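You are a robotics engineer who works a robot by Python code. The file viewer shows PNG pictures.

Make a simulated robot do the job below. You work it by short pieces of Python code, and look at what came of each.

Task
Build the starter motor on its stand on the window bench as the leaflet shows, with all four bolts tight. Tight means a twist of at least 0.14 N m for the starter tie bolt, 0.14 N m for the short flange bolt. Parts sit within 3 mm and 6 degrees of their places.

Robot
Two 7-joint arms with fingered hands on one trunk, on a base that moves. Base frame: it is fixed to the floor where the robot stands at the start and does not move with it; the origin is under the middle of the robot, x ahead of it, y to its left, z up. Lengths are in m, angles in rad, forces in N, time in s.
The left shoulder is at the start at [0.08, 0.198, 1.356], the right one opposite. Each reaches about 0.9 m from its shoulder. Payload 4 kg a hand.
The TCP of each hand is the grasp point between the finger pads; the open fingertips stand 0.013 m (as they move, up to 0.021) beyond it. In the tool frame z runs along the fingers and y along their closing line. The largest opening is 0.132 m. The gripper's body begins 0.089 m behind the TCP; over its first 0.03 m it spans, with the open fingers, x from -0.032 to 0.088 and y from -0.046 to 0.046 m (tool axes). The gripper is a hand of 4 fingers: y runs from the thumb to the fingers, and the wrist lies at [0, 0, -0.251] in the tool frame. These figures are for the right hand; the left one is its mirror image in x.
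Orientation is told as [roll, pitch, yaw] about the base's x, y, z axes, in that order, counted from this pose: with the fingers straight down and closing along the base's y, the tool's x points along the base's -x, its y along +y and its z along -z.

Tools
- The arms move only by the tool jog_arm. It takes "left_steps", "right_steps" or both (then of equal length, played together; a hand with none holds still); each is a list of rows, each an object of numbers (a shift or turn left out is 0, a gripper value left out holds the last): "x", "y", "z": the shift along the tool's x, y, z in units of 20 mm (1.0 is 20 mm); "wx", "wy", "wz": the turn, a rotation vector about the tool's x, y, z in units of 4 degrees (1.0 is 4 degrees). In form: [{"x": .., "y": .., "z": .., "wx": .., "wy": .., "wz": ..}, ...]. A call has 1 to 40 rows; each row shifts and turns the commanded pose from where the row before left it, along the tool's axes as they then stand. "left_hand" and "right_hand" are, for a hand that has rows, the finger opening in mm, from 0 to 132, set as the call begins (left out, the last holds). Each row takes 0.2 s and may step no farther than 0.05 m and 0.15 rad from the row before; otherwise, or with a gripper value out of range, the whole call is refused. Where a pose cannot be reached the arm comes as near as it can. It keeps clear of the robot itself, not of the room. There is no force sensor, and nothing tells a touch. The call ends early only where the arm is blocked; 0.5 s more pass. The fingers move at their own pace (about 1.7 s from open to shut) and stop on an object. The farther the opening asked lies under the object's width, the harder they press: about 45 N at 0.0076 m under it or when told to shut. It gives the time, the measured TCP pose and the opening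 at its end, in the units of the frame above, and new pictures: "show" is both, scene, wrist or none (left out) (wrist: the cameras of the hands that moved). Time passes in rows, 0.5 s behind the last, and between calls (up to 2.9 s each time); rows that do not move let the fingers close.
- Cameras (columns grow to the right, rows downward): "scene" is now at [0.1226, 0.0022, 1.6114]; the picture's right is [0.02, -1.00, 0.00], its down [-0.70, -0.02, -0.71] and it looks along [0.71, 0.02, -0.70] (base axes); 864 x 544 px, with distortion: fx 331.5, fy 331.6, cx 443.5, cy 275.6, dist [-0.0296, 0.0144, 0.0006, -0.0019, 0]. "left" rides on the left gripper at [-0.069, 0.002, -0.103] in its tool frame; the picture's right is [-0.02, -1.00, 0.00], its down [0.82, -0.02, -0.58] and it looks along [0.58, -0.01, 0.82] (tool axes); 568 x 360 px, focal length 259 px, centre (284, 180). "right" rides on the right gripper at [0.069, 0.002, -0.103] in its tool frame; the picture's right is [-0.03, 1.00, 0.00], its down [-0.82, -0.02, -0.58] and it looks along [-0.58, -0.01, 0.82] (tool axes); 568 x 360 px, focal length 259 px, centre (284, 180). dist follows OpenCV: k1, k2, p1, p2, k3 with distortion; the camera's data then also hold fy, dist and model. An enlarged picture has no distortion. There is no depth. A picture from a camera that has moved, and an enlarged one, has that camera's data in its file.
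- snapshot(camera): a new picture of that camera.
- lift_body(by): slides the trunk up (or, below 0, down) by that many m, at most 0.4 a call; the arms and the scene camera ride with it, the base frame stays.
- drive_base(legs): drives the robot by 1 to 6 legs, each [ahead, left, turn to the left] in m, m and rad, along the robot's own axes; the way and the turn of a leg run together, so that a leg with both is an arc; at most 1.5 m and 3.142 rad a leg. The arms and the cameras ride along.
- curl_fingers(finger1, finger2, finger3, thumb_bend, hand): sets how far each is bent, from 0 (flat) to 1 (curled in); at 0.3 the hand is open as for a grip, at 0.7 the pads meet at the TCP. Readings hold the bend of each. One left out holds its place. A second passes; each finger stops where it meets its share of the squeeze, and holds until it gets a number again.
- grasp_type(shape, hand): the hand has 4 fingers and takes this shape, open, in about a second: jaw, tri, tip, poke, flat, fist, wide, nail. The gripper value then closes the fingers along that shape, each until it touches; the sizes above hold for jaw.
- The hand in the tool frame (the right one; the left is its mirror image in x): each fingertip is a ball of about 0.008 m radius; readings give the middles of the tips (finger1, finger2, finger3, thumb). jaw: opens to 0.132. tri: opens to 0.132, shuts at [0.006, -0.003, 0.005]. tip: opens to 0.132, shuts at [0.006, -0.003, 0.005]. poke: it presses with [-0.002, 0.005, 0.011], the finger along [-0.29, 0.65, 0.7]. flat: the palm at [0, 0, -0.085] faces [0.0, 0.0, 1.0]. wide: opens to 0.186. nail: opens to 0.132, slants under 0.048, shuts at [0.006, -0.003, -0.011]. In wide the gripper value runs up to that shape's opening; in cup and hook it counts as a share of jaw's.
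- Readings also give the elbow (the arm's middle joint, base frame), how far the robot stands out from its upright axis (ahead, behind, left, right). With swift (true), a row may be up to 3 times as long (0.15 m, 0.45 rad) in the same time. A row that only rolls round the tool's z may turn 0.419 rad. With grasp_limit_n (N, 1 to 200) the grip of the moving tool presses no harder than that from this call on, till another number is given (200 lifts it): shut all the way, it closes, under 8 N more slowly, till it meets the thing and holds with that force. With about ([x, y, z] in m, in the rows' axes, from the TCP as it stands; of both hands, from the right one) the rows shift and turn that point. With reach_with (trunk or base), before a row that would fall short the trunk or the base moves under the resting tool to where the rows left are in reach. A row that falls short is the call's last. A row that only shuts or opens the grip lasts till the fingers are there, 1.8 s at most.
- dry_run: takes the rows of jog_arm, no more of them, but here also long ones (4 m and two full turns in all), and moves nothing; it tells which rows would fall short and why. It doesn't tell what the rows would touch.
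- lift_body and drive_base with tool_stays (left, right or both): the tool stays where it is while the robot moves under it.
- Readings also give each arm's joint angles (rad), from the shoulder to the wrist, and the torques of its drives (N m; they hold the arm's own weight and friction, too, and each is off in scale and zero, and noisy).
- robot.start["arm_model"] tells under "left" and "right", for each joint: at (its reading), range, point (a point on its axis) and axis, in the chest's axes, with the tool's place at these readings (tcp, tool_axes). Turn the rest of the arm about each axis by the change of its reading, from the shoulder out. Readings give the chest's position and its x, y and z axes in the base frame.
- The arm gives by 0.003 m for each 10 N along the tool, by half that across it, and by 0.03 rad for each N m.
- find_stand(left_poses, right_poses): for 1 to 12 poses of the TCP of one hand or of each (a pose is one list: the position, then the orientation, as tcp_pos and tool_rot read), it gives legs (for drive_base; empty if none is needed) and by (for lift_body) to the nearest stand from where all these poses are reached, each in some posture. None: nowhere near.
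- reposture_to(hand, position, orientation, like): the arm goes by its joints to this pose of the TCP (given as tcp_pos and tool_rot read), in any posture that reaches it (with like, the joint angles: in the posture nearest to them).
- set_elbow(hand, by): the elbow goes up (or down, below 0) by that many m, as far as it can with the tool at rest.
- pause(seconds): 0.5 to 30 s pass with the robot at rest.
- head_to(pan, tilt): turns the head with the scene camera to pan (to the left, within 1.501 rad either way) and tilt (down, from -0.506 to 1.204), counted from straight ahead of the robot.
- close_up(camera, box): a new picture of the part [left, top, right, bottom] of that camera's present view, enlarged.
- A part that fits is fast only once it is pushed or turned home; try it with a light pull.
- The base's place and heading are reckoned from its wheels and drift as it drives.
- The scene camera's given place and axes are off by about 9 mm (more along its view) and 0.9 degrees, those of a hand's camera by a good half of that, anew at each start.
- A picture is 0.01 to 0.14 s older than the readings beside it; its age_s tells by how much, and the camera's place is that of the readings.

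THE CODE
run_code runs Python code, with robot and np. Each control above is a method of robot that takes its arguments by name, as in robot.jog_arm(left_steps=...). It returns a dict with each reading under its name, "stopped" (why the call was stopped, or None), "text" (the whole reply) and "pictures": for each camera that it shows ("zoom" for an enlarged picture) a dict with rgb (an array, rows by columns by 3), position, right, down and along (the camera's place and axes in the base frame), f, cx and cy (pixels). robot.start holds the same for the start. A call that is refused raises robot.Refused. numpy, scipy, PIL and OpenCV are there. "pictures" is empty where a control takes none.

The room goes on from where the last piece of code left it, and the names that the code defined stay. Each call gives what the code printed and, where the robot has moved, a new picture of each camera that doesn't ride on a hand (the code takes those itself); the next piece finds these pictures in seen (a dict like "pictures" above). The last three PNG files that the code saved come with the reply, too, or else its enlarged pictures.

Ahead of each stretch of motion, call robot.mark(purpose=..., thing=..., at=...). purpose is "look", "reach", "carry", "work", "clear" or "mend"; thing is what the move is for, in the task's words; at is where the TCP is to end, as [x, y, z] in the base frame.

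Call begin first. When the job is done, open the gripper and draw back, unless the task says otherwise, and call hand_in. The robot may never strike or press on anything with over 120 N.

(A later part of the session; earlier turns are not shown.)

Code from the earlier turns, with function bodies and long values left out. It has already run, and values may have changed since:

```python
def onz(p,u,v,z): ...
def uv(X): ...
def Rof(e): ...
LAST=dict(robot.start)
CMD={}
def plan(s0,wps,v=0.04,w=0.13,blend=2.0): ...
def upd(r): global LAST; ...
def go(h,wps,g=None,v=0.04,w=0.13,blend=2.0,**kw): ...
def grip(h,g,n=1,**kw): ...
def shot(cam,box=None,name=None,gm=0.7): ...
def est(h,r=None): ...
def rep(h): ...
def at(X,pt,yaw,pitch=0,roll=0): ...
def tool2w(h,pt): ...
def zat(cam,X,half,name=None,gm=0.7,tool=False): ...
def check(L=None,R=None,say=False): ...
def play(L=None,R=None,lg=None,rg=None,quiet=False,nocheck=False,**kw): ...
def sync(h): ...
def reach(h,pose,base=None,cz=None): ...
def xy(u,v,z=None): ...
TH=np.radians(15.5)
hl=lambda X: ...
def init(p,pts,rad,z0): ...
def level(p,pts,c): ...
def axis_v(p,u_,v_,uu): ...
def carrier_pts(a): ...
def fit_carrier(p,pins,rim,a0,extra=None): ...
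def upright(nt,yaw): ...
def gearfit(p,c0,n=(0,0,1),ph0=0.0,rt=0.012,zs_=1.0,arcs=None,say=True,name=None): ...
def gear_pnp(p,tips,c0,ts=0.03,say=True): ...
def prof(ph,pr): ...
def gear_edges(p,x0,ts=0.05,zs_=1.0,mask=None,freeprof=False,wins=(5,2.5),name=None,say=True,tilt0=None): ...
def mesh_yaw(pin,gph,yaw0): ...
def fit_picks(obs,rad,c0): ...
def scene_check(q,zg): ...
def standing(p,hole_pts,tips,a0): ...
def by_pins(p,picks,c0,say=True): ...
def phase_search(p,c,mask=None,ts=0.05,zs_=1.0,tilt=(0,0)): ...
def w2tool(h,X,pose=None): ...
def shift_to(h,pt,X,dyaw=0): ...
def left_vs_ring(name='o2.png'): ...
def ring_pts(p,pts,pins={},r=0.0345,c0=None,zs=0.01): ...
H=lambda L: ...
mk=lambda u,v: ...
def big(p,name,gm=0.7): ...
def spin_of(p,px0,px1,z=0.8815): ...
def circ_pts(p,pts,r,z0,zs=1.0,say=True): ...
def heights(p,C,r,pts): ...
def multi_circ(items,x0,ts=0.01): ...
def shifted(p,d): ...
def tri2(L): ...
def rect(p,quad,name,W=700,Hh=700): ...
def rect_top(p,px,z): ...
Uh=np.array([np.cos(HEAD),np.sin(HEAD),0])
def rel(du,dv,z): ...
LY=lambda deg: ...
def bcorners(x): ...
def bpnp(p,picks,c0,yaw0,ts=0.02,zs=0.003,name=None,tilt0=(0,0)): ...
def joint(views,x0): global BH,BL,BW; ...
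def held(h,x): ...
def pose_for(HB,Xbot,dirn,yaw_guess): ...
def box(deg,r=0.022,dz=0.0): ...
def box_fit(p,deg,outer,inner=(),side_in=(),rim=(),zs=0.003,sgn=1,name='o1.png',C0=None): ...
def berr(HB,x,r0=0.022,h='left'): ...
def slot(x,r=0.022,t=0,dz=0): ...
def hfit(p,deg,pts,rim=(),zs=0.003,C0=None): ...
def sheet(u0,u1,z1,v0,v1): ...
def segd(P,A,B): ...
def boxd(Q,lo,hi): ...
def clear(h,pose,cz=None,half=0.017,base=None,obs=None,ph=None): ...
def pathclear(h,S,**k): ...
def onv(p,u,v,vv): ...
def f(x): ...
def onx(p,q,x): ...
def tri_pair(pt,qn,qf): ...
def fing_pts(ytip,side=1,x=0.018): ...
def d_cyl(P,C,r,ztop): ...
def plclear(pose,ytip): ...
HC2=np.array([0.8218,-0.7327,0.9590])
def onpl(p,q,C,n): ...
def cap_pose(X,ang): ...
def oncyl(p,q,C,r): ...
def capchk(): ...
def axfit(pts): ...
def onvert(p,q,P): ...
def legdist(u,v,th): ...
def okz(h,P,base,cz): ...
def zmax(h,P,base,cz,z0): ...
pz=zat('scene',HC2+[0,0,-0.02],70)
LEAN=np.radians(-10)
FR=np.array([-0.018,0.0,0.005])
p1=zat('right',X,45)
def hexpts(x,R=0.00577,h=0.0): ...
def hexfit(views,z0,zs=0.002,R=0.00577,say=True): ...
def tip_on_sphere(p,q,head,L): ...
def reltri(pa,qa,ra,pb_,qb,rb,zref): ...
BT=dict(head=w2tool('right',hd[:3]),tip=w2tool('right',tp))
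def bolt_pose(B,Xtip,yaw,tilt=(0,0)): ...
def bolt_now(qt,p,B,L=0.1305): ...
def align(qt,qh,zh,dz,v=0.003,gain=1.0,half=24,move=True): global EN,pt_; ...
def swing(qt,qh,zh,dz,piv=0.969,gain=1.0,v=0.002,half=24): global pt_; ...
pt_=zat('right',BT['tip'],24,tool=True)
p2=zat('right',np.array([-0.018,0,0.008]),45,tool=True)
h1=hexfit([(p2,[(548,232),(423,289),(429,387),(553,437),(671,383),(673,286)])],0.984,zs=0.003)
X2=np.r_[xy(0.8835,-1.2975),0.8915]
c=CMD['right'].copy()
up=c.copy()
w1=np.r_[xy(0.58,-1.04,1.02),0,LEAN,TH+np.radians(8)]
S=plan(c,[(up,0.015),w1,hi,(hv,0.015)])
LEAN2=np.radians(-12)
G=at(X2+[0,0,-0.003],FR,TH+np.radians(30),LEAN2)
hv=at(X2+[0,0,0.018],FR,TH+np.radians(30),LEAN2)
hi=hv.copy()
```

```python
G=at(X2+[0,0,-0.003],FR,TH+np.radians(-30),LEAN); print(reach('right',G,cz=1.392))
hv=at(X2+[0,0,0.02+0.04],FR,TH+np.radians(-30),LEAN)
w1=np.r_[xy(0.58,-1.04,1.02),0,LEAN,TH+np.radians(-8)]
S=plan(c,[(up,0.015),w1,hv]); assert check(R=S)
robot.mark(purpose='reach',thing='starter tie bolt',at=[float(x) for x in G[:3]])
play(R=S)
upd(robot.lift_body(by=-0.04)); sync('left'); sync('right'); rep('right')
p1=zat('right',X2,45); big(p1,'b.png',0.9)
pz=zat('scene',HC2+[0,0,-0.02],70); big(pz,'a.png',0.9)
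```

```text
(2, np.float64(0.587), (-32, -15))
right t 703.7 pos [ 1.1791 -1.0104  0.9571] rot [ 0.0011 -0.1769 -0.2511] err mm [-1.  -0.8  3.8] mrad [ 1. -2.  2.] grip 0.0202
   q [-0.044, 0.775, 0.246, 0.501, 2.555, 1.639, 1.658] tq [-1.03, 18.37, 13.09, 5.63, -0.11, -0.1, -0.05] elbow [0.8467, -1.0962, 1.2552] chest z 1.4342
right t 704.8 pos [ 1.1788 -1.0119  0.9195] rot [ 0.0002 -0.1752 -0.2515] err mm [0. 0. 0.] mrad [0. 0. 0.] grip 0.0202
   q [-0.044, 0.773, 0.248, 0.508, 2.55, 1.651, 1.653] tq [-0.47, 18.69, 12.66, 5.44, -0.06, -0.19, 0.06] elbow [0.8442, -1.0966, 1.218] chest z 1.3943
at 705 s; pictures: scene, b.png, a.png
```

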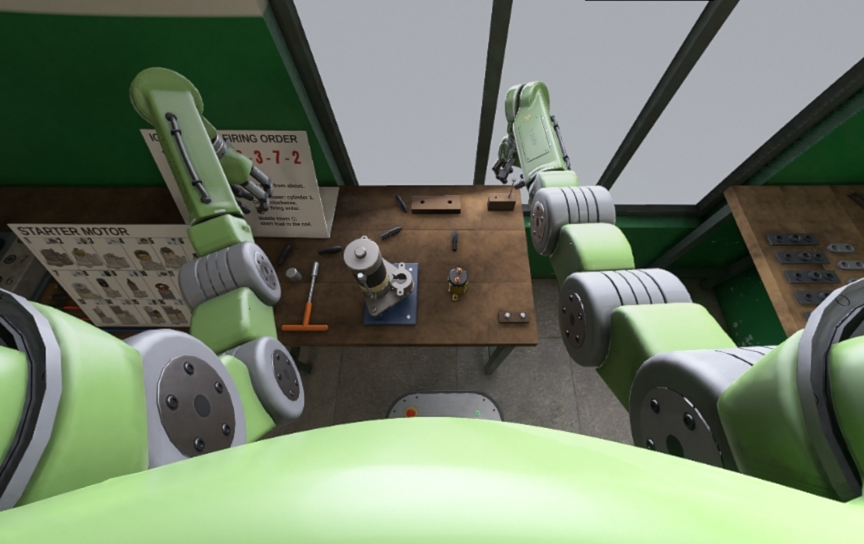

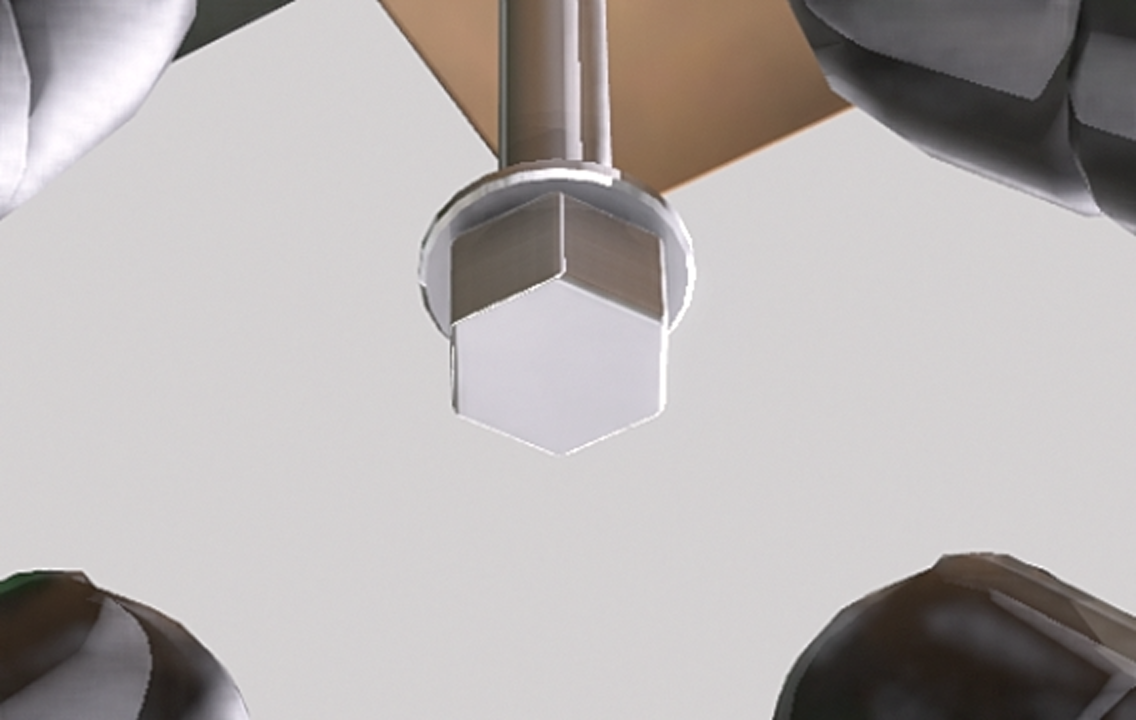

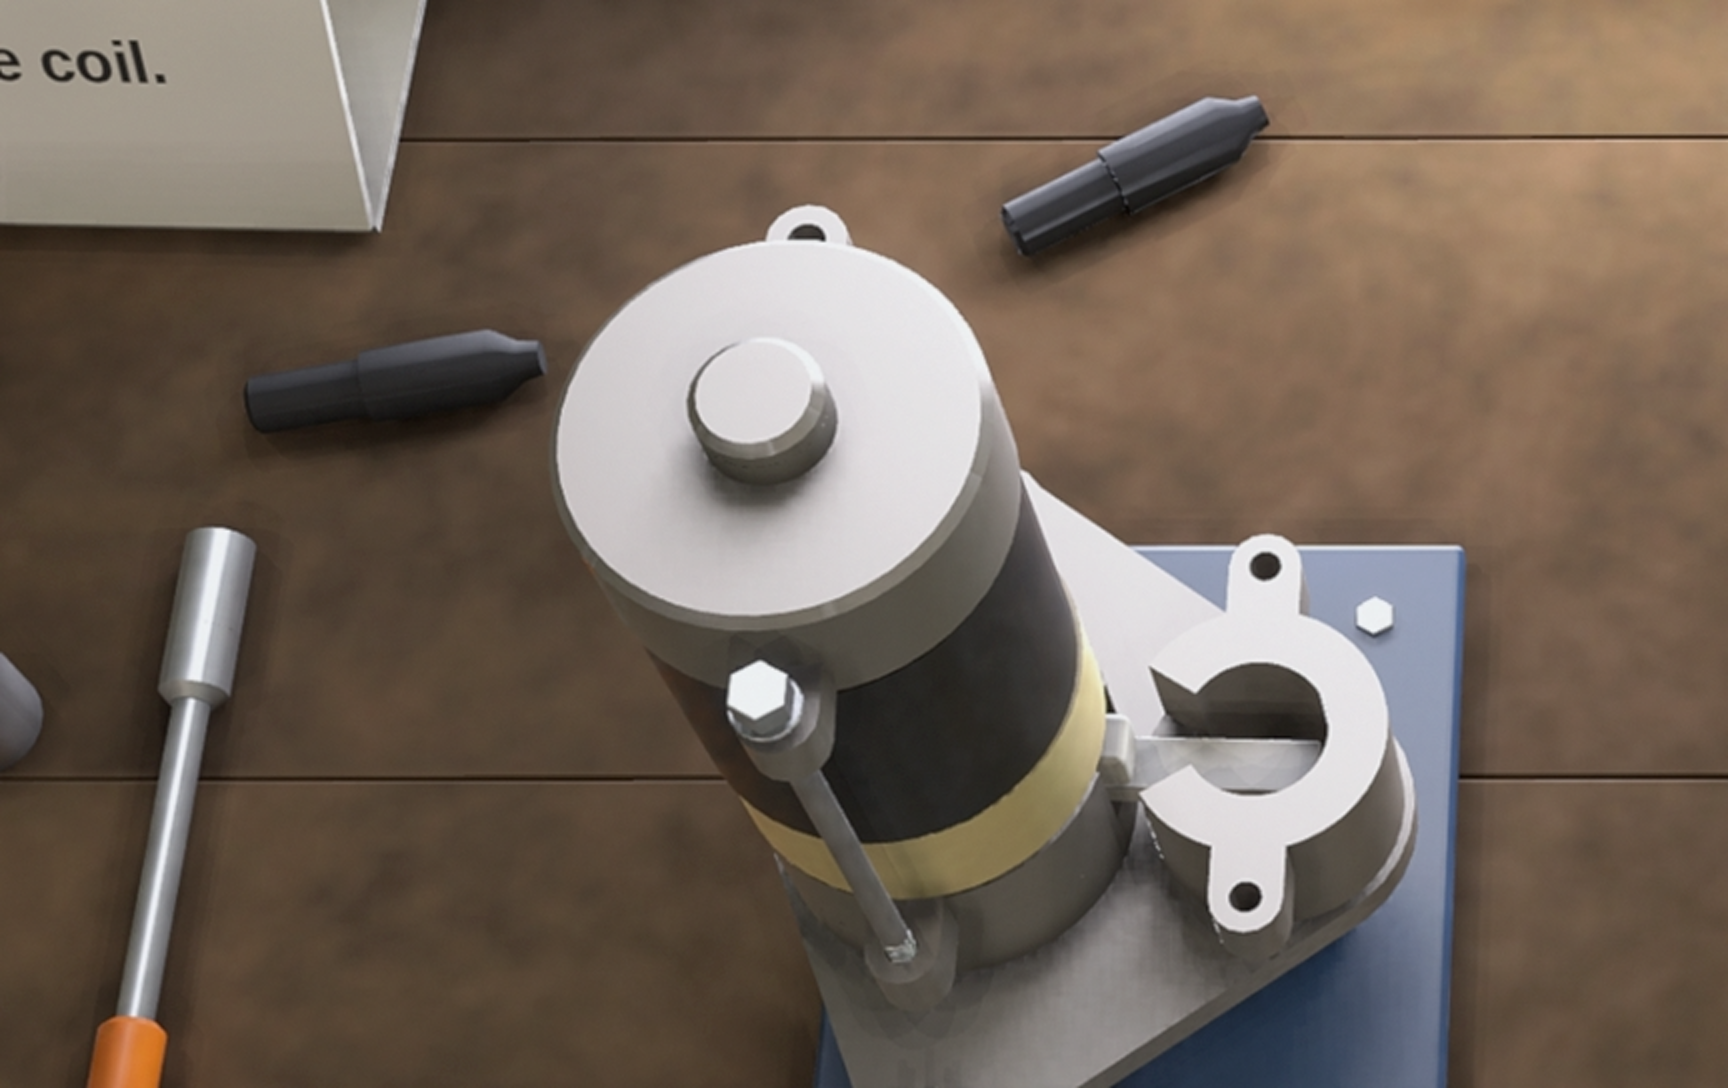

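```python
pz2=zat('scene',HC2+[0,0,0.005],36); big(pz2,'a.png',0.7)
```

```text
at 705 s; pictures: a.png
```

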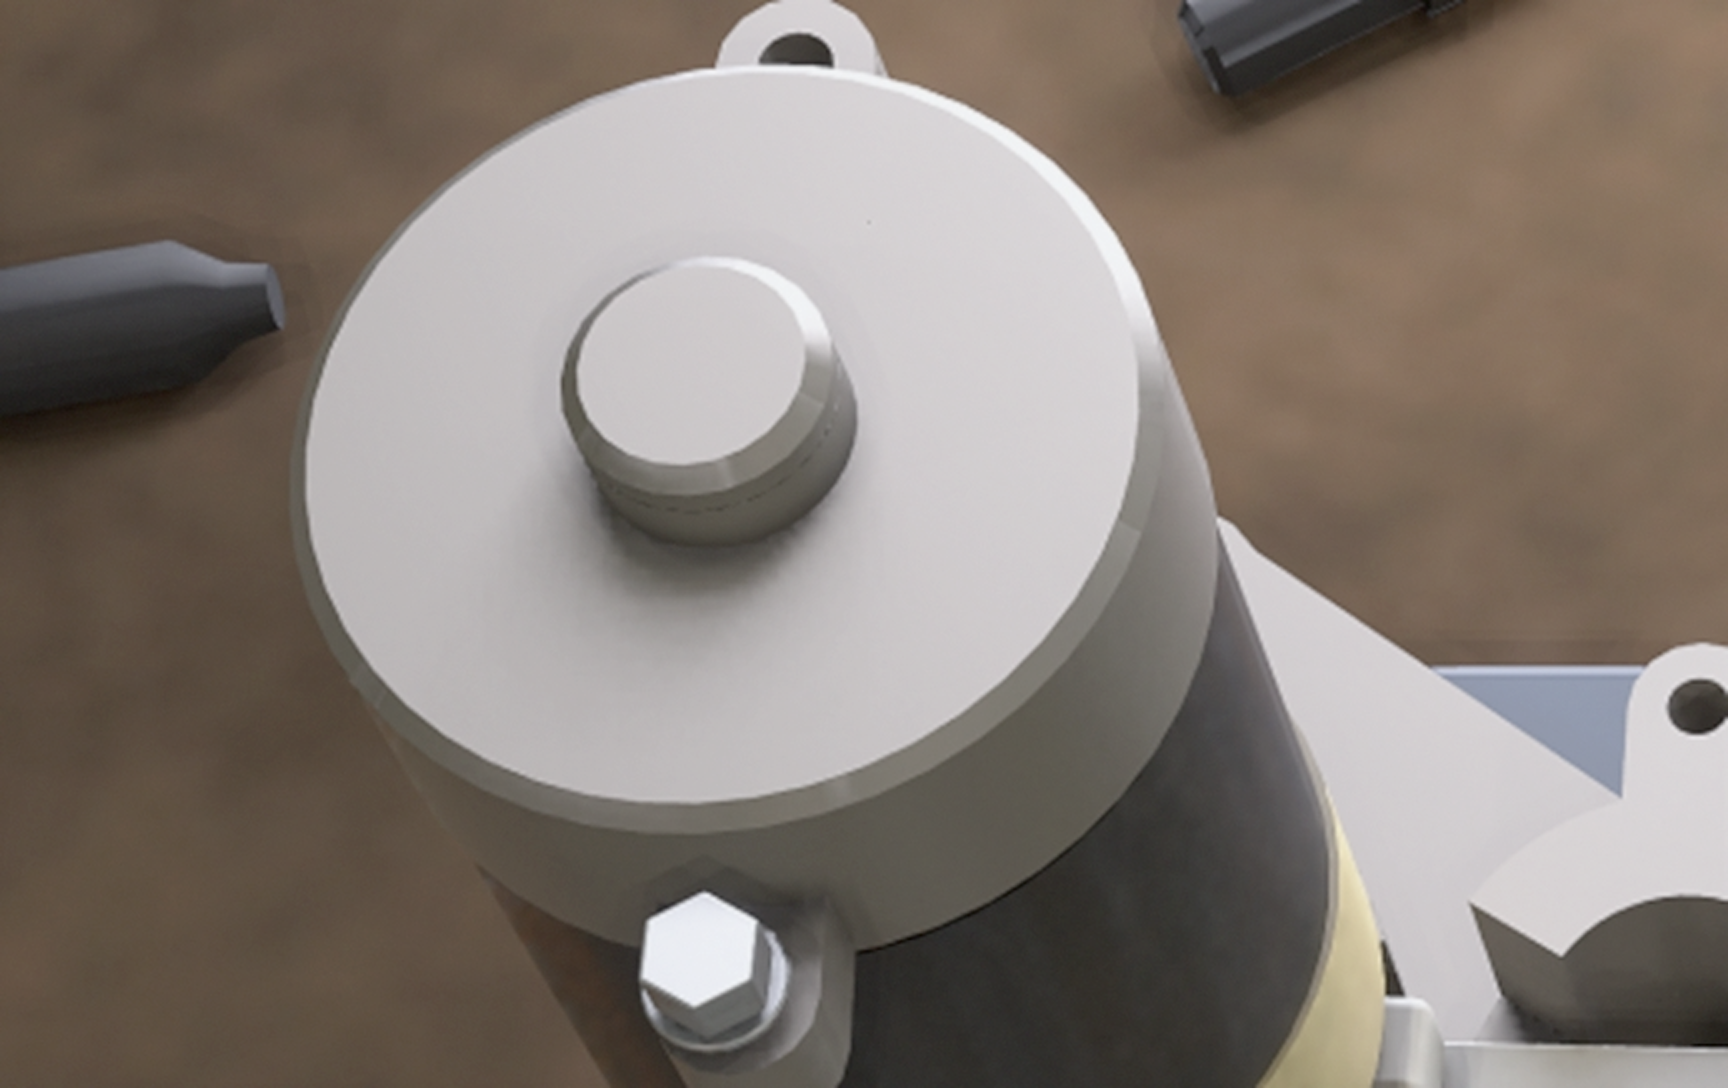

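```python
v1=(p1,[(562,276),(451,324),(455,412),(562,457),(664,412),(667,323)])
hx=hexfit([v1],0.8915,zs=0.0007)
tg=shift_to('right',np.array([-0.0178,0,0.005]),hx[:3]+[0,0,-0.0023]); print(tg-CMD['right'])
go('right',[tg],v=0.008)
print(w2tool('right',hx[:3]))
p2=zat('right',np.array([-0.018,0,0.004]),45,tool=True); big(p2,'b.png',0.9)
```

```text
hex [ 1.1999 -1.0152  0.8902] [ 0.8849 -1.2989] corner dir 29.2 res 0.17
[ 0.0033  0.0013 -0.0298  0.      0.      0.    ]
right t 706.5 pos [ 1.1826 -1.0105  0.89  ] rot [ 0.     -0.1748 -0.252 ] err mm [0.6 0.1 0.3] mrad [-0.  0. -1.] grip 0.0202
   q [-0.044, 0.916, 0.065, 0.412, 2.616, 1.477, 1.737] tq [-0.52, 18.24, 12.54, 5.09, -0.06, -0.02, -0.06] elbow [0.8579, -1.0911, 1.2305] chest z 1.3943
[-0.0176 -0.0002  0.0029]
at 706 s; pictures: scene, b.png
```

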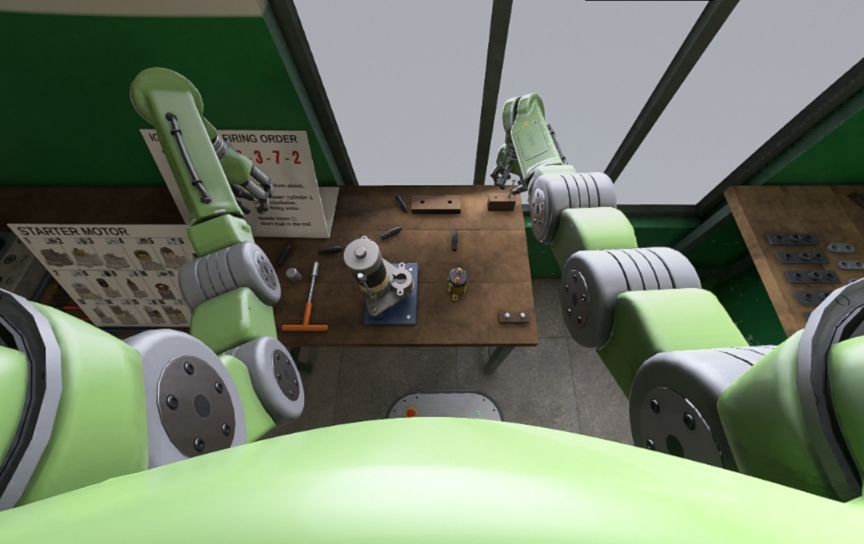

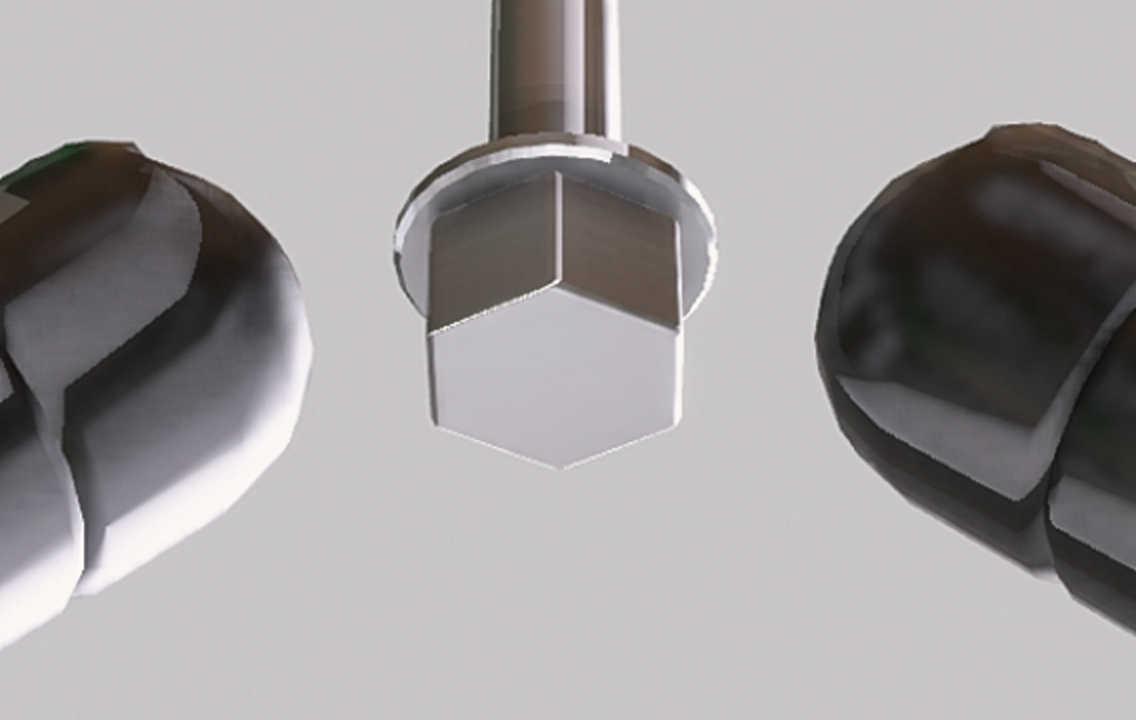

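```python
grip('right',3,n=3,grasp_limit_n=6,quiet=True); ft=LAST['right_fingertips']; print(ft)
assert ft[1][1]-ft[2][1]>0.019
c=CMD['right'].copy(); up=c.copy(); up[2]+=0.066
robot.mark(purpose='carry',thing='starter tie bolt',at=[float(x) for x in up[:3]])
go('right',[up],v=0.012); print(LAST['right_fingertips'])
p2=zat('right',np.array([-0.018,0,0.004]),45,tool=True); big(p2,'b.png',0.9)
pt_=zat('right',np.array([0.004,0,0.13]),45,tool=True); big(pt_,'a.png',0.9)
```

```text
[[0.0178, 0.006, 0.0032], [-0.0185, 0.0062, 0.005], [-0.0177, -0.0088, 0.0027], [0.0175, -0.0071, 0.0029]]
Traceback (most recent call last):
  File "code372", line 2, in <module>
    assert ft[1][1]-ft[2][1]>0.019
           ^^^^^^^^^^^^^^^^^^^^^^^
AssertionError
at 708 s; pictures: scene
```

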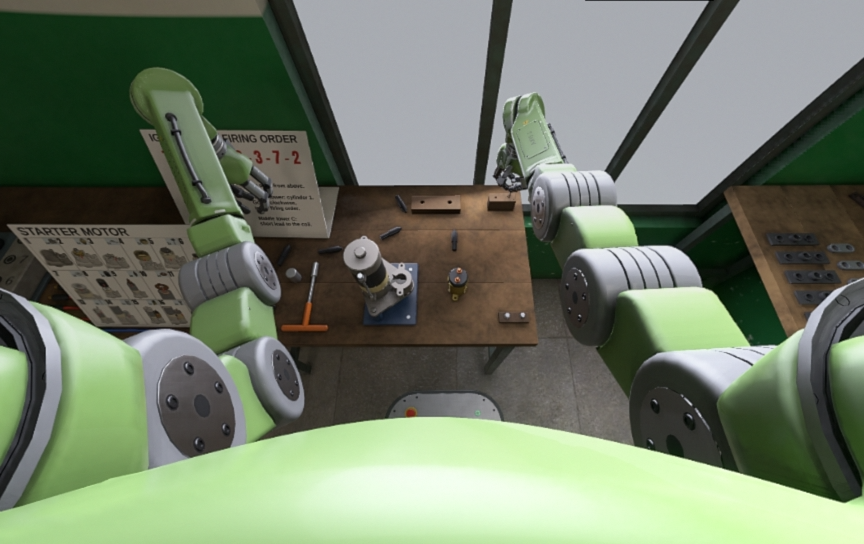

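```python
rep('right')
p2=zat('right',np.array([-0.018,0,0.004]),45,tool=True); big(p2,'b.png',0.9)
p=shot('right'); big(p,'a.png')
```

```text
right t 708.0 pos [ 1.1849 -1.0101  0.8895] rot [ 0.0001 -0.1776 -0.2508] err mm [ 2.9  0.5 -0.2] mrad [-0. -2.  1.] grip 0.0077
   q [-0.044, 0.927, 0.054, 0.407, 2.618, 1.466, 1.74] tq [-2.6, 17.2, 10.6, 3.61, 0.49, 0.71, 0.01] elbow [0.8587, -1.0906, 1.2319] chest z 1.3939
at 708 s; pictures: b.png, a.png
```

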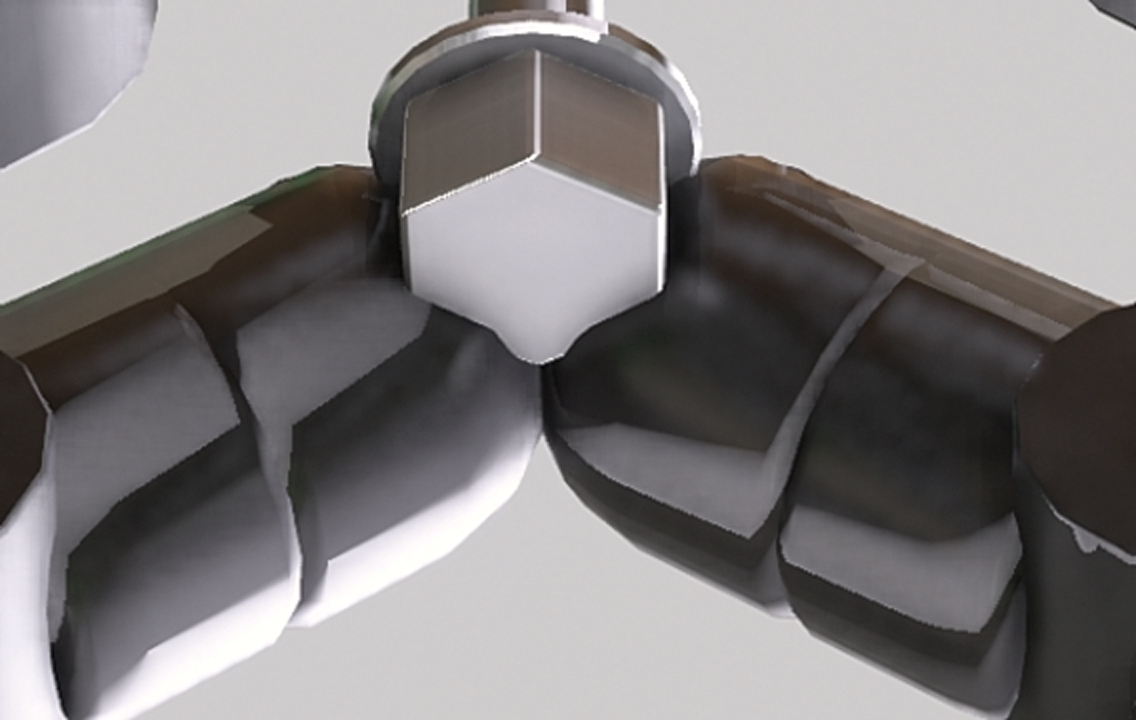

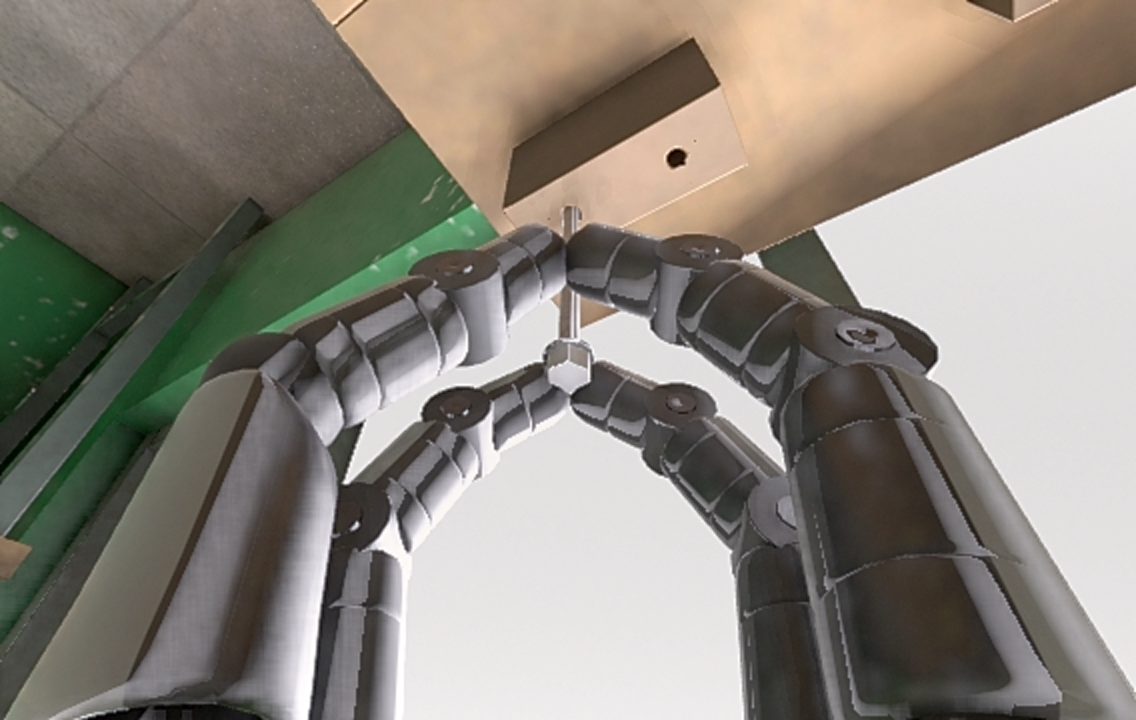

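```python
robot.mark(purpose='mend',thing='starter tie bolt',at=[float(x) for x in est('right')[:3]])
grip('right',18,n=1)
p2=zat('right',np.array([-0.018,0,0.004]),45,tool=True); big(p2,'b.png',0.9)
```

```text
right t 709.5 pos [ 1.1826 -1.0095  0.89  ] rot [ 0.0003 -0.1747 -0.2515] err mm [0.6 1.1 0.3] mrad [ 0.  1. -0.] grip 0.0166
   q [-0.044, 0.927, 0.054, 0.405, 2.62, 1.468, 1.74] tq [-1.2, 18.9, 12.03, 4.59, 0.01, -0.07, 0.04] elbow [0.8587, -1.0906, 1.2319] chest z 1.3948
at 710 s; pictures: scene, b.png
```

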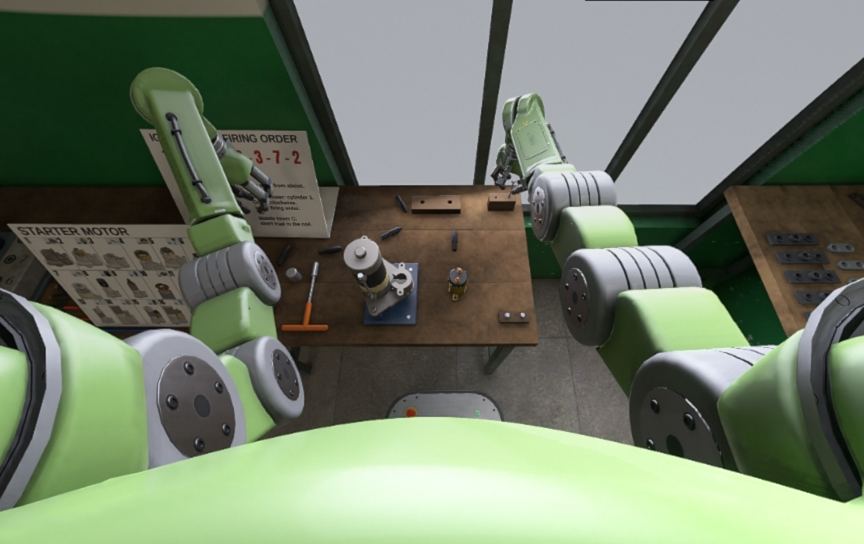

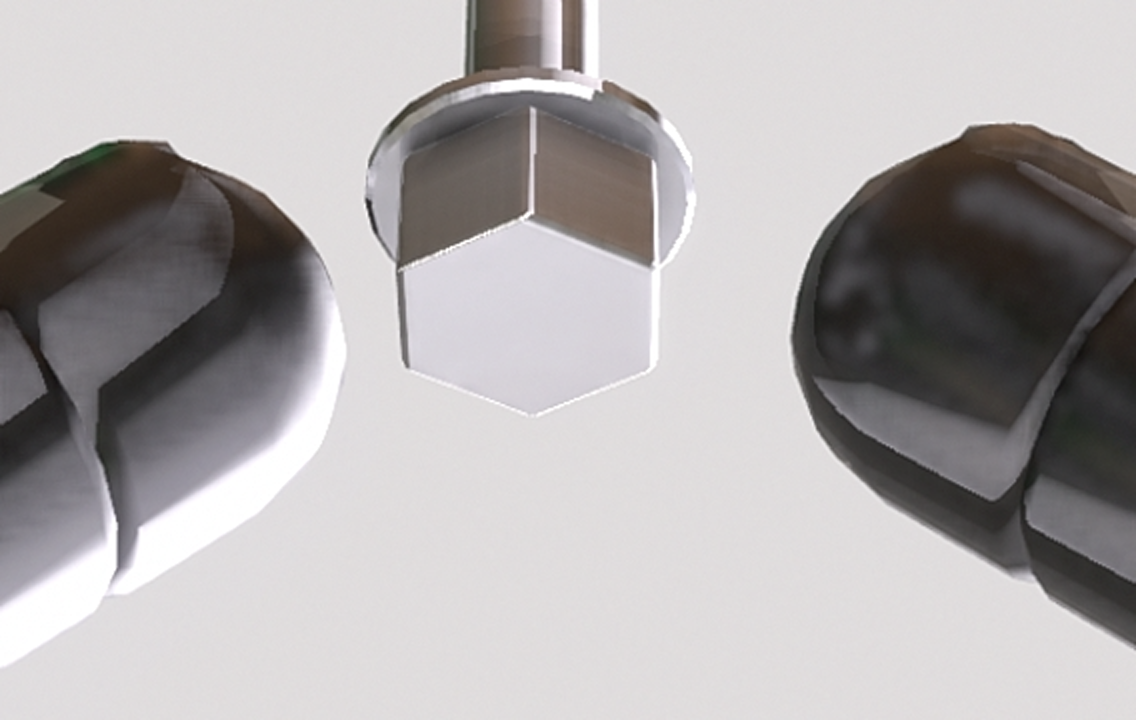

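```python
hx=hexfit([(p2,[(531,215),(398,269),(404,367),(532,417),(656,367),(660,266)])],0.8905,zs=0.002); print(w2tool('right',hx[:3]))
want=onz(p2,*H([(568,398)])[0],hx[2]); print(w2tool('right',want),hx[:3]-want)
c=CMD['right'].copy(); c[:2]+=(hx[:3]-want)[:2]
go('right',[c],v=0.003,blend=1)
p2=zat('right',np.array([-0.018,0,0.004]),45,tool=True); big(p2,'b.png',0.9)
```

```text
hex [ 1.1954 -1.0143  0.8912] [ 0.8809 -1.2969] corner dir 29.0 res 0.13
[-0.0136 -0.0015  0.0012]
[-0.0183 -0.0001  0.002 ] [-0.005  -0.0001  0.    ]
right t 710.5 pos [ 1.1767 -1.0101  0.8906] rot [ 0.0004 -0.1753 -0.2514] err mm [-0.4  0.6  0.8] mrad [ 0. -0.  0.] grip 0.0166
   q [-0.047, 0.843, 0.127, 0.461, 2.599, 1.524, 1.717] tq [-1.04, 18.42, 12.57, 5.24, -0.04, -0.08, 0.06] elbow [0.8482, -1.09, 1.2179] chest z 1.3948
at 711 s; pictures: scene, b.png
```

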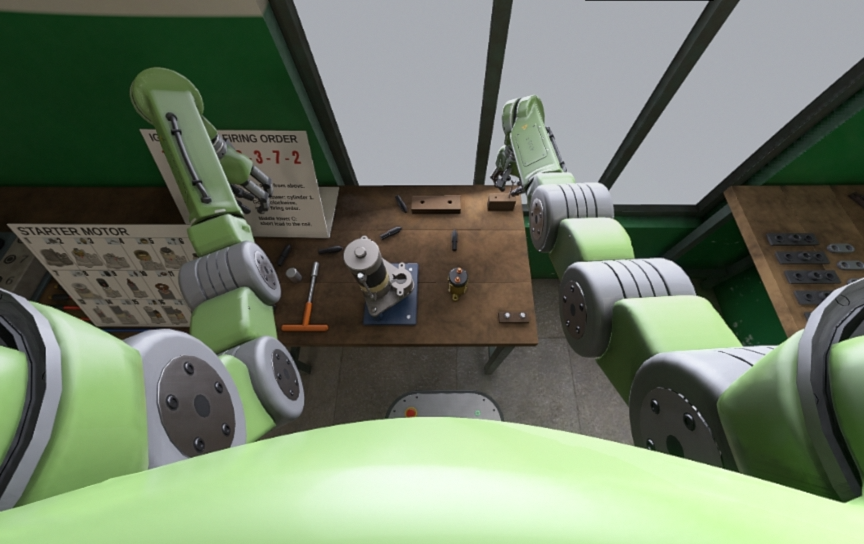

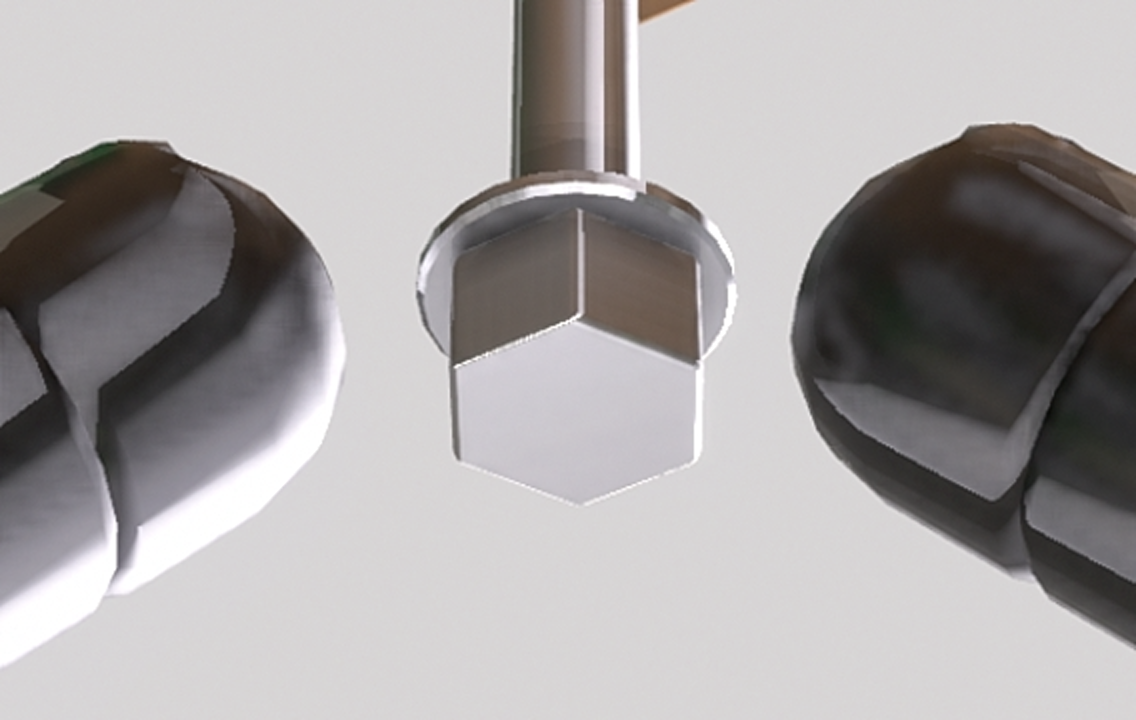

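```python
grip('right',3,n=3,quiet=True); ft=LAST['right_fingertips']; print(ft)
p2=zat('right',np.array([-0.018,0,0.004]),45,tool=True); big(p2,'b.png',0.9)
```

```text
[[0.0179, 0.0047, 0.0022], [-0.0177, 0.0095, 0.005], [-0.0176, -0.012, 0.0043], [0.0178, -0.008, 0.0031]]
at 712 s; pictures: scene, b.png
```

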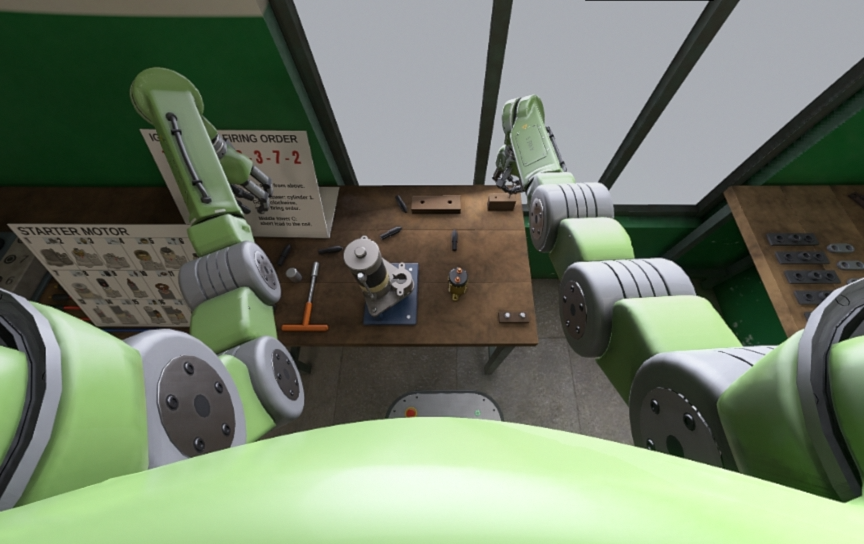

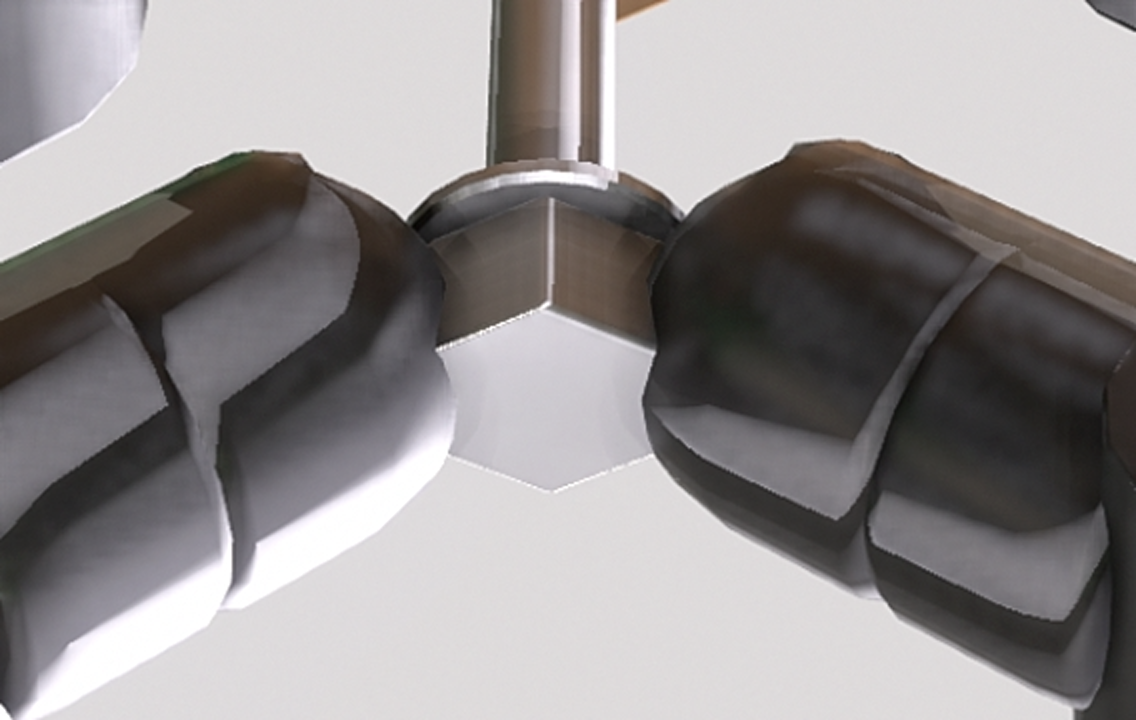

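```python
c=CMD['right'].copy(); up=c.copy(); up[2]+=0.066; up[:2]+=0.003*Uh[:2]
robot.mark(purpose='carry',thing='starter tie bolt',at=[float(x) for x in up[:3]])
go('right',[up],v=0.012); print(LAST['right_fingertips'])
p2=zat('right',np.array([-0.018,0,0.004]),45,tool=True); big(p2,'b.png',0.9)
pt_=zat('right',np.array([0.004,0,0.13]),45,tool=True); big(pt_,'a.png',0.9)
```

```text
right t 714.5 pos [ 1.1794 -1.0081  0.9561] rot [ 0.0001 -0.1751 -0.2511] err mm [-0.6  1.9  0.4] mrad [-0.  0.  0.] grip 0.0084
   q [-0.049, 0.737, 0.342, 0.552, 2.491, 1.787, 1.588] tq [-1.08, 18.02, 13.25, 5.35, 0.03, -0.16, 0.04] elbow [0.8382, -1.0949, 1.2229] chest z 1.3948
[[0.0179, 0.0047, 0.0022], [-0.0177, 0.0095, 0.005], [-0.0182, -0.0112, 0.0052], [0.0178, -0.008, 0.0031]]
at 715 s; pictures: scene, b.png, a.png
```

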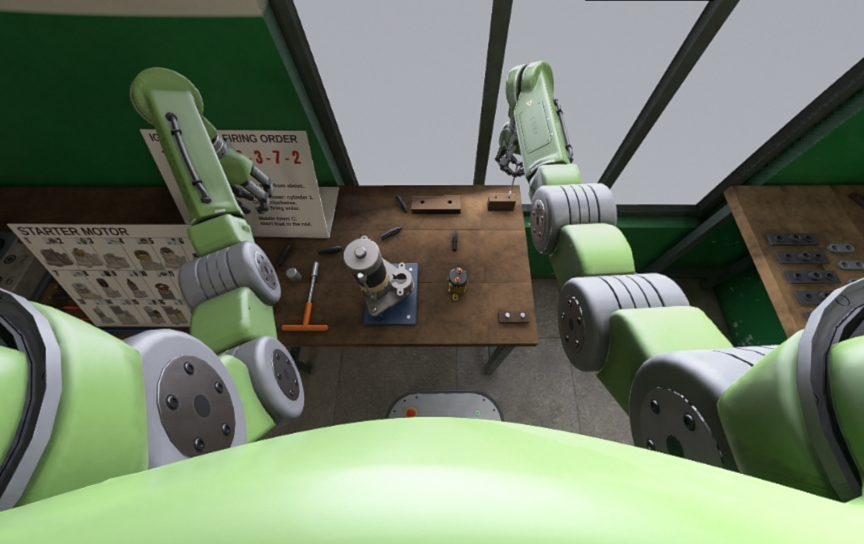

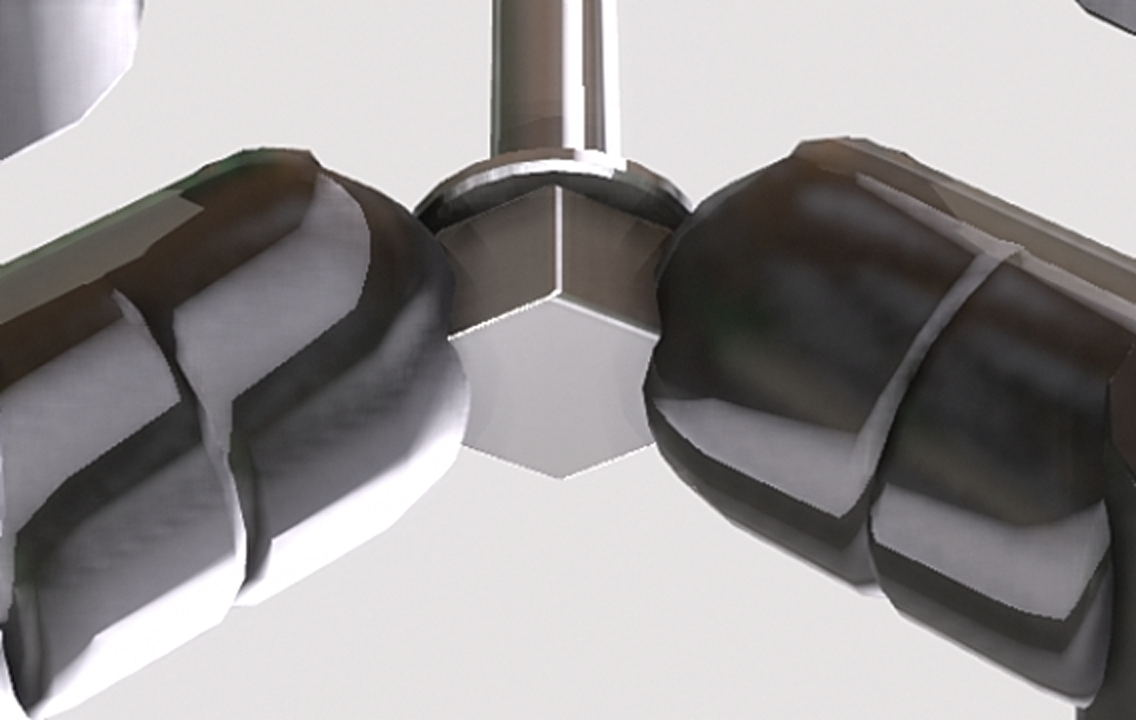

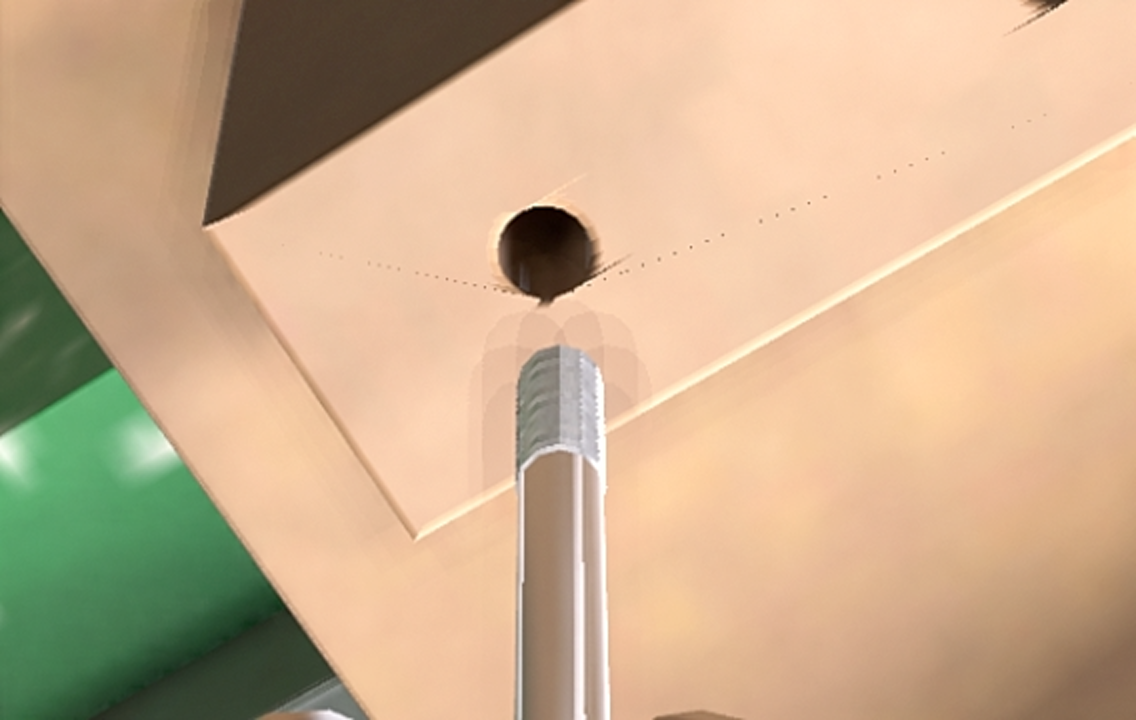

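```python
BT=dict(head=w2tool('right',onz(p2,*H([(560,387)])[0],tool2w('right',[-0.0195,0,0.0042])[2]))); 
tp=bolt_now((560,389),pt_,BT); print(BT)
EF=xy(0.6455,-0.9225,0.9725)
hov=bolt_pose(BT,EF+[0,0,0.012],TH+np.pi); print(hov,np.degrees(hov[3:5]))
w1=bolt_pose(BT,xy(0.80,-1.22,0.89),TH+np.radians(20)); w2=bolt_pose(BT,xy(0.70,-1.06,0.975),TH+np.radians(125)); w3=bolt_pose(BT,xy(0.655,-0.955,0.992),TH+np.radians(172))
S=plan(CMD['right'],[w1,w2,w3,(hov,0.015)],v=0.03,w=0.13); print([reach('right',s)[2] for s in S])
for s in S[-8:]: g=s[:3]+Rof(s[3:])@BT['tip']; print(np.round(uv(g[:2]),3),round(g[2],3))
assert check(R=S)
robot.mark(purpose='carry',thing='starter tie bolt',at=[float(x) for x in hov[:3]])
play(R=S); sync('left')
p2=zat('right',np.array([-0.018,0,0.004]),45,tool=True); big(p2,'b.png',0.9)
pt_=zat('right',BT['tip']+[0,0,0.03],45,tool=True); big(pt_,'a.png',0.9)
pb=zat('scene',EF,24); big(pb,'c.png')
```

```text
tip [ 0.8859 -1.2979] 0.8249 tilt uv deg [-0.76  0.42]
{'head': array([-0.0195, -0.0005,  0.0042]), 'tip': array([ 0.0013, -0.0004,  0.133 ])}
[ 0.8879 -0.7116  1.116  -0.0001 -0.16    3.4121] [-0.0069 -9.1653]
[(-13, 1), (-11, 5), (-8, 9), (-6, 13), (-4, 16), (-3, 19), (-1, 22), (0, 25), (1, 26), (1, 27), (2, 27), (3, 27), (4, 26), (4, 25), (5, 25), (6, 24), (6, 23), (7, 22), (7, 21), (8, 20), (9, 19), (9, 18), (9, 17), (9, 16), (9, 16), (9, 15), (8, 14), (8, 14), (7, 13), (6, 13), (5, 13), (5, 13)]
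[ 0.678 -1.011] 0.983
[ 0.671 -0.995] 0.985
[ 0.664 -0.979] 0.988
[ 0.658 -0.963] 0.99
[ 0.653 -0.949] 0.99
[ 0.649 -0.935] 0.987
[ 0.646 -0.926] 0.985
[ 0.645 -0.922] 0.985
right t 721.8 pos [ 0.8887 -0.7093  1.116 ] rot [ 0.0044 -0.163  -2.8795] err mm [ 0.8  2.3 -0.1] mrad [ 4. -3. -8.] grip 0.0084
   q [-0.677, 0.829, 0.801, 0.204, 2.215, 2.564, -1.885] tq [-1.0, 18.57, 12.78, 5.29, 0.17, 0.17, 0.09] elbow [0.7496, -0.9493, 1.3201] chest z 1.3884
at 722 s; pictures: scene, b.png, a.png, c.png
```

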